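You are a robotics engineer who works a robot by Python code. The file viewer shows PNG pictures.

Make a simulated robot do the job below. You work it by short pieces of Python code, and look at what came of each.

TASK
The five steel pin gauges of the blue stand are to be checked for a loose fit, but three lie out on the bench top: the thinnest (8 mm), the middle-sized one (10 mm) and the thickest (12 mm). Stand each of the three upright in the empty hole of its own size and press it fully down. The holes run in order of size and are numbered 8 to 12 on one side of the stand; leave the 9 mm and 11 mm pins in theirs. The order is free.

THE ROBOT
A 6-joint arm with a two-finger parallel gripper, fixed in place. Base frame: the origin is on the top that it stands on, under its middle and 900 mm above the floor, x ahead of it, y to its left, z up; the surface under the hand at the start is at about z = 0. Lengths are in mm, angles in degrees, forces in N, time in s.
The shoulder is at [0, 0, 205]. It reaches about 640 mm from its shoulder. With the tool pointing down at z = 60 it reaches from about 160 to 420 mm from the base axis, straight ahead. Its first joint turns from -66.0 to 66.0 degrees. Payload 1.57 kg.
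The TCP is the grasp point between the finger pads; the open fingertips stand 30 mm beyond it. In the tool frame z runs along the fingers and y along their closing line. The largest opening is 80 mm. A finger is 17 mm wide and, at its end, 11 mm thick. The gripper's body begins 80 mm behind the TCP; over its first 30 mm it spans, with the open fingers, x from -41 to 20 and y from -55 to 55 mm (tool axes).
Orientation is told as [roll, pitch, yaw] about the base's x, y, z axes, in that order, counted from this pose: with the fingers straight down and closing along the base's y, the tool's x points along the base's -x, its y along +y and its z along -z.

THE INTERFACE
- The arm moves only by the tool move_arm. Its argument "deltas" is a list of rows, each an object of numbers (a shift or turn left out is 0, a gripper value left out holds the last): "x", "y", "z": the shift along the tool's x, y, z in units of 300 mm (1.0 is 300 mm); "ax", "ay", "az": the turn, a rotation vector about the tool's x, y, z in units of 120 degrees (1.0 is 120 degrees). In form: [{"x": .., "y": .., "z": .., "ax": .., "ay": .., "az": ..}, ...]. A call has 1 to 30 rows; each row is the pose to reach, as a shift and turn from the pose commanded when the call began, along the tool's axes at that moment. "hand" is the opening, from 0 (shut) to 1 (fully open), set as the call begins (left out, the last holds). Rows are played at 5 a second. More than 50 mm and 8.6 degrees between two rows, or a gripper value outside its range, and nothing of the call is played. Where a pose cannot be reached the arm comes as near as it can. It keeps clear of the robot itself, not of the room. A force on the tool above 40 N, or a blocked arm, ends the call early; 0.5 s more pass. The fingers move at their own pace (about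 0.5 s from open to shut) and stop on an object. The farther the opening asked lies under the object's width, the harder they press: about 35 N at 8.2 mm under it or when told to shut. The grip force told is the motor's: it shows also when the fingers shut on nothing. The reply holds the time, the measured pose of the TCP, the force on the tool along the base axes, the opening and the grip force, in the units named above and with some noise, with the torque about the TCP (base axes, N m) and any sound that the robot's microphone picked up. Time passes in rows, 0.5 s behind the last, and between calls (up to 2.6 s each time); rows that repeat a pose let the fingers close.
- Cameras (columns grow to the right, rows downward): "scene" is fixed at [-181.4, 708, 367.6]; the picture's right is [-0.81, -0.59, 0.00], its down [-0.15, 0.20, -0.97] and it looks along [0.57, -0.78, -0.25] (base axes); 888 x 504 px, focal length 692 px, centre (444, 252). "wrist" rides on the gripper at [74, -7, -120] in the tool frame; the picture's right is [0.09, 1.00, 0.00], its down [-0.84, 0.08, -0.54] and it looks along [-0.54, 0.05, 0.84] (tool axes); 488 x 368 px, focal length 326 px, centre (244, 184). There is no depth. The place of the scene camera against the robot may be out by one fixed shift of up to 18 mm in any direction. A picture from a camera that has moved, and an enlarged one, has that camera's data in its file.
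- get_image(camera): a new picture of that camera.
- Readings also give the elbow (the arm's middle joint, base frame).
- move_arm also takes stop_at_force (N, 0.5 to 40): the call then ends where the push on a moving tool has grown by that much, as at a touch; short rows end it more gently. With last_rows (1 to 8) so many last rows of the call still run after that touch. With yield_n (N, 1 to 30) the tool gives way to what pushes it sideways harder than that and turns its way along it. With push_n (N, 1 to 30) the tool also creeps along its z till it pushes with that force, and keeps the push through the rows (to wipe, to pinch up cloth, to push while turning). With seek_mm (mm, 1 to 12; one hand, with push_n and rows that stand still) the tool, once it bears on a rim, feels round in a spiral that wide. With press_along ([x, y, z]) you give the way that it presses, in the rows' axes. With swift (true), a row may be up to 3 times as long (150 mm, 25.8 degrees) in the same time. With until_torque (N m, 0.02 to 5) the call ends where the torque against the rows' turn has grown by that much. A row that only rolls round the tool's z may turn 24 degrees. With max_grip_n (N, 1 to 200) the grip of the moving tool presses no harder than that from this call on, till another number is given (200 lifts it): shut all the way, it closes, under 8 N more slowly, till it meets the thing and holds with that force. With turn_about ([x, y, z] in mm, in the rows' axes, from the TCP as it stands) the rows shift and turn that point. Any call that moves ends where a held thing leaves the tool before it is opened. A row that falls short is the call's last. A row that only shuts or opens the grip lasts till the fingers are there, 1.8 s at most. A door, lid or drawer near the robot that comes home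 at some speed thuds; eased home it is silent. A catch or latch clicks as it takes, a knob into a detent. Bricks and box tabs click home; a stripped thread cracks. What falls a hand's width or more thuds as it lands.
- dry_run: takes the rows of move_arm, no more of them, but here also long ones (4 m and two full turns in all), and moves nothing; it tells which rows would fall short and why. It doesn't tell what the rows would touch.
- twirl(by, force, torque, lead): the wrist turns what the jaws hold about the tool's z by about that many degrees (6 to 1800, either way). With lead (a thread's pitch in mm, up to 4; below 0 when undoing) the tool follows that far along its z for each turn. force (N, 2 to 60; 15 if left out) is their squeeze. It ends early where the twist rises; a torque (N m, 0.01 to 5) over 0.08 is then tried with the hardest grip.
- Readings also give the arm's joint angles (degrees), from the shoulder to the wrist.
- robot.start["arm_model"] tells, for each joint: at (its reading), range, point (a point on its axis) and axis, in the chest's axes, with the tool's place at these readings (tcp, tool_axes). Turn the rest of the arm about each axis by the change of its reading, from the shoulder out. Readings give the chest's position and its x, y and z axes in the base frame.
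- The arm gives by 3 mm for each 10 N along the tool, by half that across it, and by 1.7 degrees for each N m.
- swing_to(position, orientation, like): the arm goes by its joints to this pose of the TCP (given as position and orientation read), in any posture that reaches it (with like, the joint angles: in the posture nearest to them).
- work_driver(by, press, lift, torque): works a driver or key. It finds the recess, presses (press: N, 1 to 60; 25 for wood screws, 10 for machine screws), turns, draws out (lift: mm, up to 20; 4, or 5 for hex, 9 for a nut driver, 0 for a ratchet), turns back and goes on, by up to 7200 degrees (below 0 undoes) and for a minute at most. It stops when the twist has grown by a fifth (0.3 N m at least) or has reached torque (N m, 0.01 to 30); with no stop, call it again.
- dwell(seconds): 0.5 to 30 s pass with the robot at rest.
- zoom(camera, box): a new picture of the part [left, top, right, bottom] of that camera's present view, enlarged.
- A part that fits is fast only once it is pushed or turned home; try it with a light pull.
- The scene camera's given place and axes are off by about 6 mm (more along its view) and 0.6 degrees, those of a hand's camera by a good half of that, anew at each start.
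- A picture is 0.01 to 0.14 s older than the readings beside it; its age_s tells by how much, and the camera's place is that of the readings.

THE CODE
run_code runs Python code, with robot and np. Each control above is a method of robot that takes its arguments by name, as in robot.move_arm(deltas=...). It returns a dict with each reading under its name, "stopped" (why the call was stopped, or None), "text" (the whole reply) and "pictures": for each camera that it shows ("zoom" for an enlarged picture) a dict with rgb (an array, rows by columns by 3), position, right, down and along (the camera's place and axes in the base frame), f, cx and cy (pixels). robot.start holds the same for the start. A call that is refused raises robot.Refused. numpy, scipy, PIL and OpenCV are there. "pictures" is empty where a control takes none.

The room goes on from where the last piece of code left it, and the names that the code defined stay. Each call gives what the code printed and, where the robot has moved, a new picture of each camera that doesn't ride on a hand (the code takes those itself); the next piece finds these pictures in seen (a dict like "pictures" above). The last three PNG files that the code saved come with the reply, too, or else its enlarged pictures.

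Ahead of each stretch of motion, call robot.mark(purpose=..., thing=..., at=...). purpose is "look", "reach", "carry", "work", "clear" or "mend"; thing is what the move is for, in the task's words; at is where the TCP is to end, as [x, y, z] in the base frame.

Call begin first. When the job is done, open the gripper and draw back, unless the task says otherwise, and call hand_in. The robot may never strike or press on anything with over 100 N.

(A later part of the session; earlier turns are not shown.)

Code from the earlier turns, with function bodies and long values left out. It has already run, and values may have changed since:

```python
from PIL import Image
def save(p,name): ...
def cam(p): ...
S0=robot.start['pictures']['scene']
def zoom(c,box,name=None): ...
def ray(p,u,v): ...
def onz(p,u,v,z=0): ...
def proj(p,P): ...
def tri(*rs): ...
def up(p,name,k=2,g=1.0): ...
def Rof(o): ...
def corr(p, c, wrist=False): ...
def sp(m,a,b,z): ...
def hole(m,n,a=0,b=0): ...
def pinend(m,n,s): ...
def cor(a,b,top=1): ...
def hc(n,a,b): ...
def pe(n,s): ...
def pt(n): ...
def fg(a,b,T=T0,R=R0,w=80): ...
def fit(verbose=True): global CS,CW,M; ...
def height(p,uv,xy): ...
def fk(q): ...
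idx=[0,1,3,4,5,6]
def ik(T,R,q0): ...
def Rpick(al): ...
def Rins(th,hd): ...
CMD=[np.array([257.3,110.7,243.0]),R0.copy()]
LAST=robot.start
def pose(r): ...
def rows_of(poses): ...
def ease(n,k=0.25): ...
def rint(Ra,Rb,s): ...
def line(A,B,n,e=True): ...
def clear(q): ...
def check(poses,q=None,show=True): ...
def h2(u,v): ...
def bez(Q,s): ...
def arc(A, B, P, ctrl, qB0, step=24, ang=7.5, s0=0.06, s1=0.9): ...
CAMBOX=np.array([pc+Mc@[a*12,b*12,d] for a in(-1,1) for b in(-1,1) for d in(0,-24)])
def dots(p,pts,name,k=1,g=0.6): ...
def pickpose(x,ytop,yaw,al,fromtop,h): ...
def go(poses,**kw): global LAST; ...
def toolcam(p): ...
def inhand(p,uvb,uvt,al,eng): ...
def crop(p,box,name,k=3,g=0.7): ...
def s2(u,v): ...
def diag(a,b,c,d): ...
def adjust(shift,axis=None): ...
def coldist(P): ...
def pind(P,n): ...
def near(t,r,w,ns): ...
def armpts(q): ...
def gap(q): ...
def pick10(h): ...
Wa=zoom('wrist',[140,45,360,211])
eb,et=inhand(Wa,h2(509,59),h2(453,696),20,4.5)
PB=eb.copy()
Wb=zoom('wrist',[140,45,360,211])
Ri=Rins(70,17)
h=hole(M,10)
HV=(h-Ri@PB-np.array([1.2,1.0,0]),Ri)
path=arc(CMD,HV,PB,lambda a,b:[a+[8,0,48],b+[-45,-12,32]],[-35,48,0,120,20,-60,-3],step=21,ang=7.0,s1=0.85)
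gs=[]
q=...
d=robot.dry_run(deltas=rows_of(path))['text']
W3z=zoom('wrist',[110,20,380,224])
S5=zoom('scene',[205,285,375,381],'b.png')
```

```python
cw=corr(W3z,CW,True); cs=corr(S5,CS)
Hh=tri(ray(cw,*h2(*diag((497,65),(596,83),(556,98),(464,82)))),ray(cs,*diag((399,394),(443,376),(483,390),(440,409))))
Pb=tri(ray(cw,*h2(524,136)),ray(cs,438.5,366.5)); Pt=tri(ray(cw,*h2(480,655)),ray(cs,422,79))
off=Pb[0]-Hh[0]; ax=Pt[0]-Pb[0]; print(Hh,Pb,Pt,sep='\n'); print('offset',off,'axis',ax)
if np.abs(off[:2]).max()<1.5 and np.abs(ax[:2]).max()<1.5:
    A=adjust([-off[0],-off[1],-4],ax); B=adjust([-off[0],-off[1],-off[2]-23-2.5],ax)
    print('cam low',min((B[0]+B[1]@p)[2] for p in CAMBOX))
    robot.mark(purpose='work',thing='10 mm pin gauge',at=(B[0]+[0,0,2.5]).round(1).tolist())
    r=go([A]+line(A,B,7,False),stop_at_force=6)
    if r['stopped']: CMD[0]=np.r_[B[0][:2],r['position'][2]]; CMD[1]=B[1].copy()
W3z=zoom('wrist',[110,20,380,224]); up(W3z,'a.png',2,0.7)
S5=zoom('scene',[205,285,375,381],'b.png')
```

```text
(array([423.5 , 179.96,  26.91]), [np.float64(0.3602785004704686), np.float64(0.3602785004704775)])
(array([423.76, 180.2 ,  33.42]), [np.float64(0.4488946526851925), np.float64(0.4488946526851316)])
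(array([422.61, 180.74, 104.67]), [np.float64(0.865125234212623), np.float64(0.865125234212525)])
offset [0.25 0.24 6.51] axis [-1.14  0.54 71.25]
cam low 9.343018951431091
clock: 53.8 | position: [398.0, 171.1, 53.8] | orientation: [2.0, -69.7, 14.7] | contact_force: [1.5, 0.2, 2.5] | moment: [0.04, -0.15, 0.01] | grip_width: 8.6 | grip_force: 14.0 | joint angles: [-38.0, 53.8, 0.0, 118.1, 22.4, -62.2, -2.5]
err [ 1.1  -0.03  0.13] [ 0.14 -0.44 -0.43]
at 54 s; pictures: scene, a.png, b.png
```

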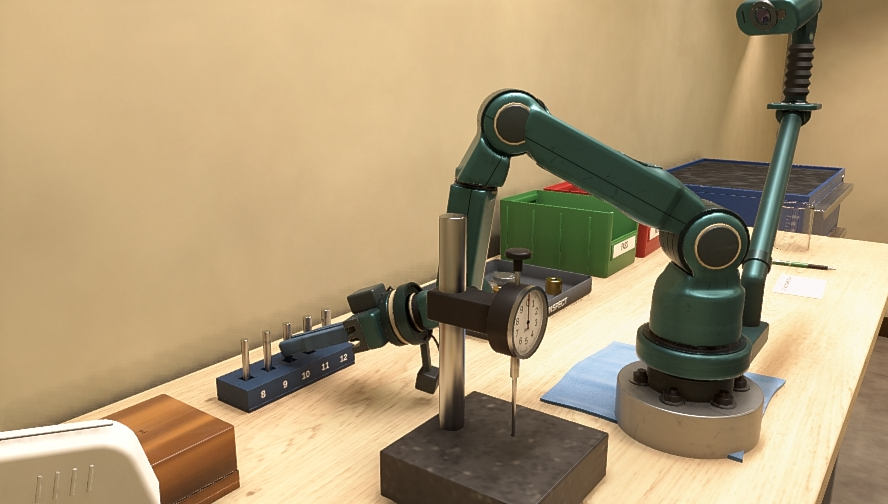

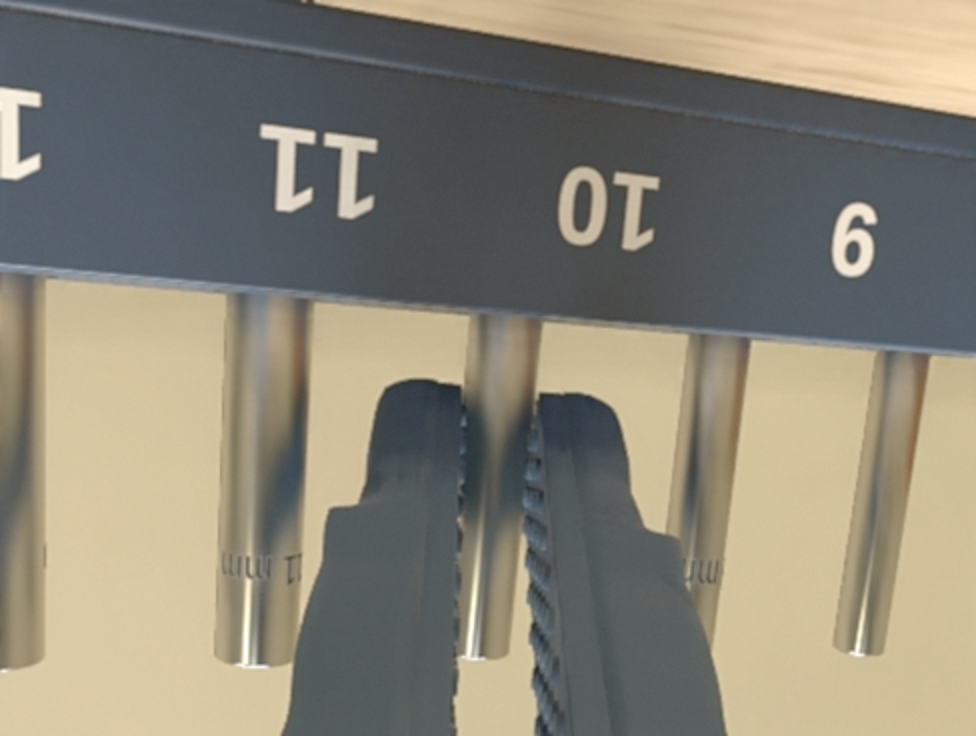

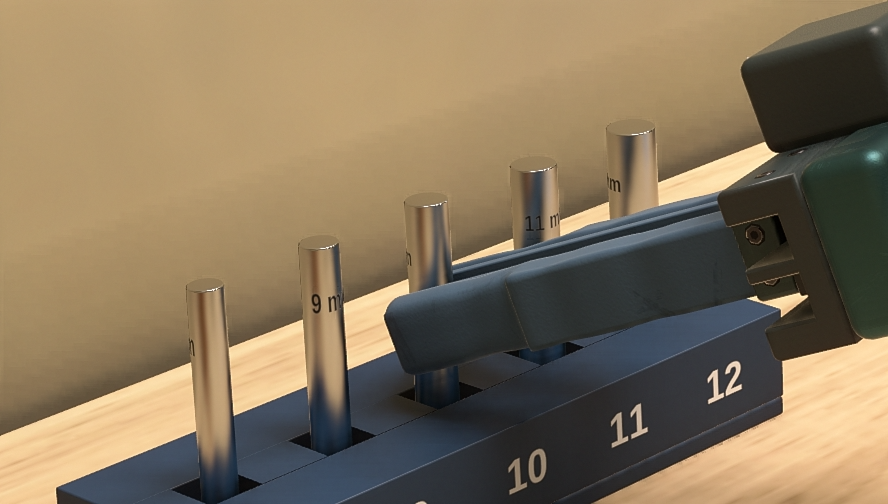

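```python
cw=corr(W3z,CW,True); cs=corr(S5,CS)
t10=tri(ray(cw,*h2(480,655)),ray(cs,426,200))[0]; t11=tri(ray(cw,*h2(255,660)),ray(cs,533,163))[0]; t8=tri(ray(cw,*h2(858,651)),ray(cs,205.5,285))[0]
print(t8,t10,t11)
if abs(t10[2]-t11[2])<0.7:
    zt=CMD[1][:,2].copy(); P0=CMD[0].copy(); P1=P0-zt*55; P2=P1+np.array([-5,-2,55.])
    path=[(bez([P0,P1,P2],s),CMD[1].copy()) for s in ease(8)]
    q=np.array(LAST['joint angles']); gs=[]
    for t,r in path:
        q,e=ik(t,r,q); gs.append((round(gap(q)),min(near(t,r,15.5,(9,11))),round(q[3])))
    print(gs); d=robot.dry_run(deltas=rows_of(path))['text']; print(d)
    robot.mark(purpose='clear',thing='10 mm pin gauge',at=P2.round(1).tolist())
    r=go([tuple(CMD)],hand=15.5/80)
    if 13.5<r['grip_width']<18 and 'every row' in d and min(g[0] for g in gs)>25: r=go(path)
W7=robot.get_image(camera='wrist')['pictures']['wrist']; up(W7,'a.png',2,0.8)
S5=zoom('scene',[195,300,385,418],'b.png')
```

```text
[421.68 244.9   74.59] [423.51 181.13  74.8 ] [422.68 148.75  74.72]
[(49, 5, 121), (48, 6, 125), (48, 15, 129), (50, 24, 133), (51, 35, 136), (51, 44, 138), (52, 53, 139), (52, 57, 139)]
every row is in reach
clock: 54.3 | position: [398.8, 171.6, 52.1] | orientation: [1.5, -69.2, 15.2] | contact_force: [-0.8, 0.0, 0.4] | mean force: [-0.12, 0.21, 1.64] | moment: [0.02, -0.02, 0.01] | grip_width: 15.8 | grip_force: 0.0 | joint angles: [-38.0, 54.0, 0.0, 117.8, 22.5, -61.7, -2.7]
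err [ 1.9   0.47 -1.57] [-0.16 -0.01 -0.39]
clock: 56.4 | position: [341.9, 154.5, 129.0] | orientation: [1.5, -69.2, 15.4] | contact_force: [-0.3, 0.4, -0.2] | moment: [0.0, -0.01, 0.01] | grip_width: 15.8 | grip_force: 0.1 | joint angles: [-43.9, 28.7, 0.0, 138.4, 30.1, -57.9, -6.3]
err [-0.88  0.62  0.84] [-0.16 -0.01 -0.19]
at 56 s; pictures: scene, a.png, b.png
```

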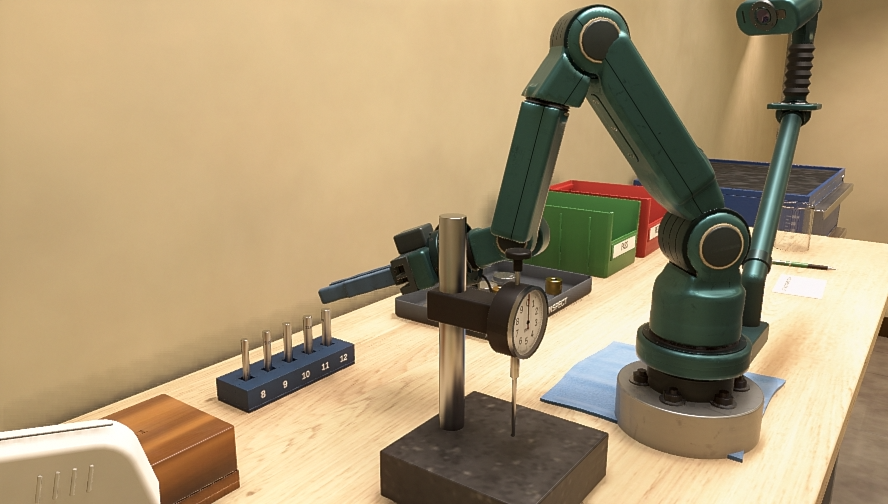

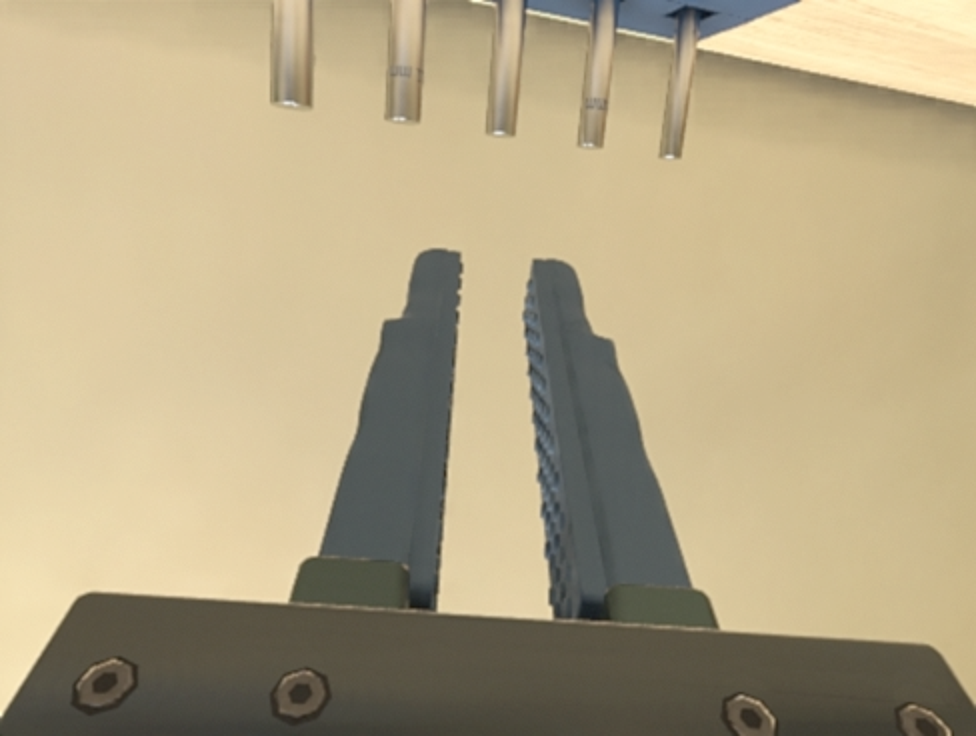

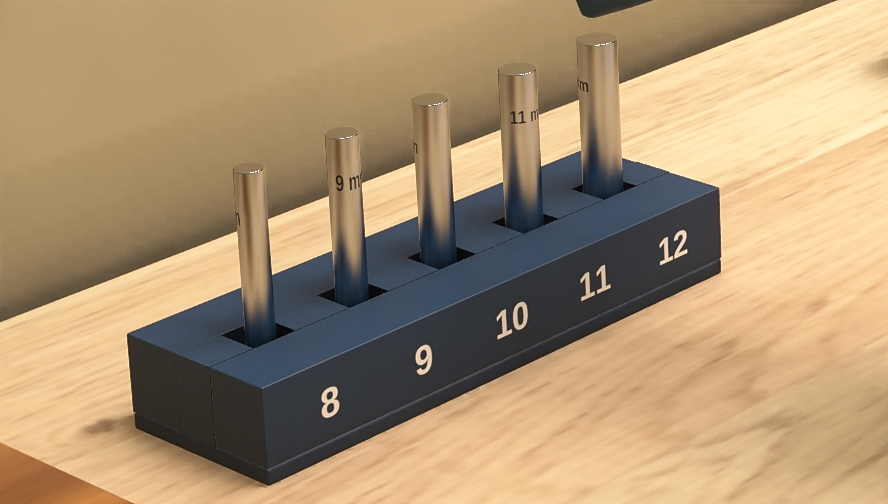

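```python
E=(CMD[0]+np.array([-5,-8,45.]),CMD[1].copy()); path=line(CMD,E,4); d=robot.dry_run(deltas=rows_of(path))['text']; print(d,gap(ik(*E,LAST['joint angles'])[0]))
if 'every row' in d:
    robot.mark(purpose='clear',thing='10 mm pin gauge',at=E[0].round(1).tolist()); r=go(path,hand=1)
cw=corr(W7,CW,True); cs=corr(S5,CS)
for n,w,s in [(8,(670,157),(248,168)),(9,(590,146),(341,133)),(10,(500,133),(430,99.5)),(11,(402,120),(517,69)),(12,(292,104),(596.5,39))]:
    print(n,tri(ray(cw,*h2(*w)),ray(cs,*s))[0])
SF=robot.get_image(camera='scene')['pictures']['scene']
Image.fromarray(np.clip(np.abs(SF['rgb'].astype(int)-S0['rgb'].astype(int))*3,0,255).astype(np.uint8)).save('a.png')
S6=zoom('scene',[195,300,385,418],'b.png')
```

```text
every row is in reach 59.902352688192266
clock: 57.6 | position: [338.0, 147.1, 174.2] | orientation: [1.7, -69.1, 15.6] | contact_force: [-0.3, 0.5, -0.3] | moment: [-0.01, 0.03, 0.03] | grip_width: 79.9 | grip_force: 0.0 | joint angles: [-42.1, 13.5, 0.0, 138.4, 34.0, -44.4, -15.7]
err [0.22 1.22 1.04] [-0.12  0.11  0.19]
8 [423.07 244.3   73.76]
9 [423.57 212.76  73.68]
10 [424.33 180.44  73.43]
11 [423.57 148.22  73.49]
12 [424.1  115.86  73.3 ]
at 58 s; pictures: scene, a.png, b.png
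```

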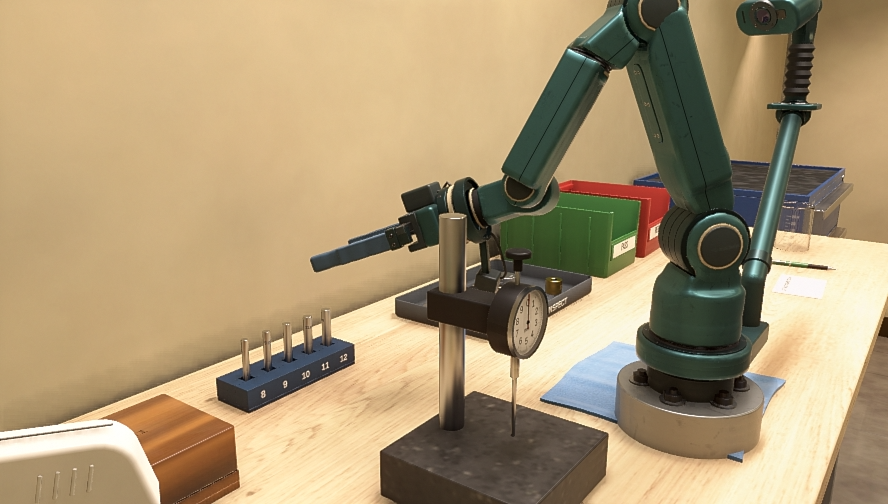

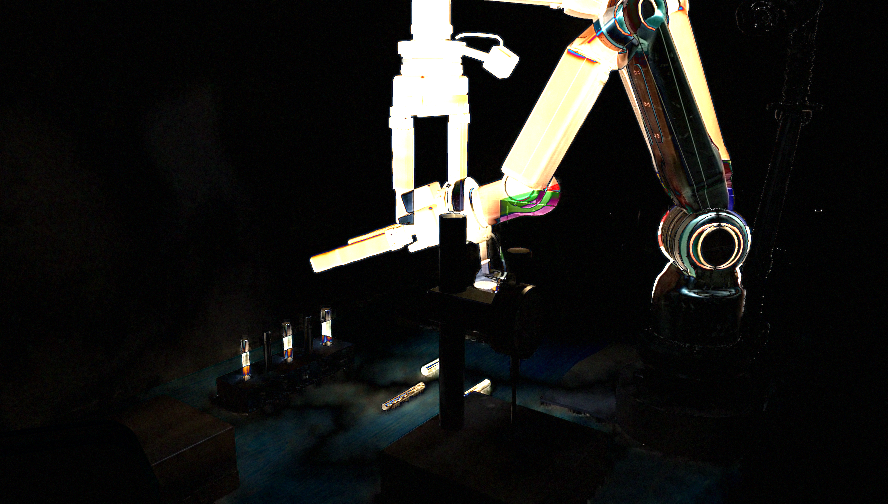

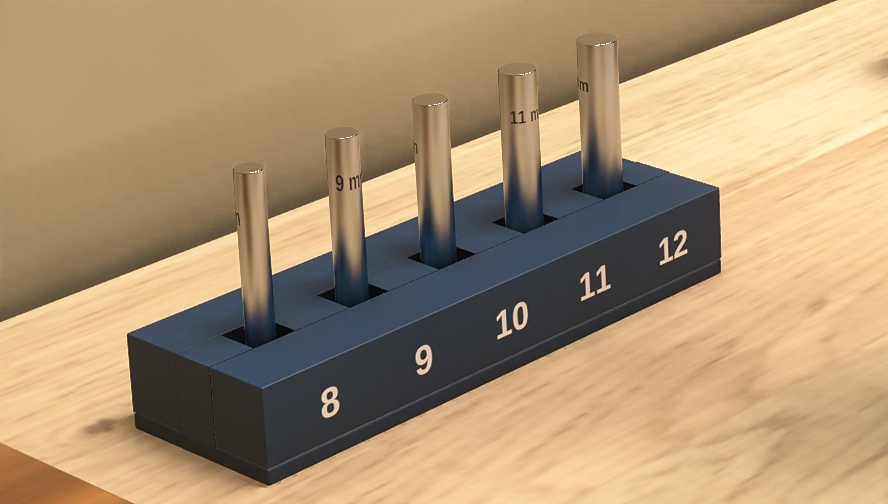

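Request:
hand_in()

```text
Handed in.
```

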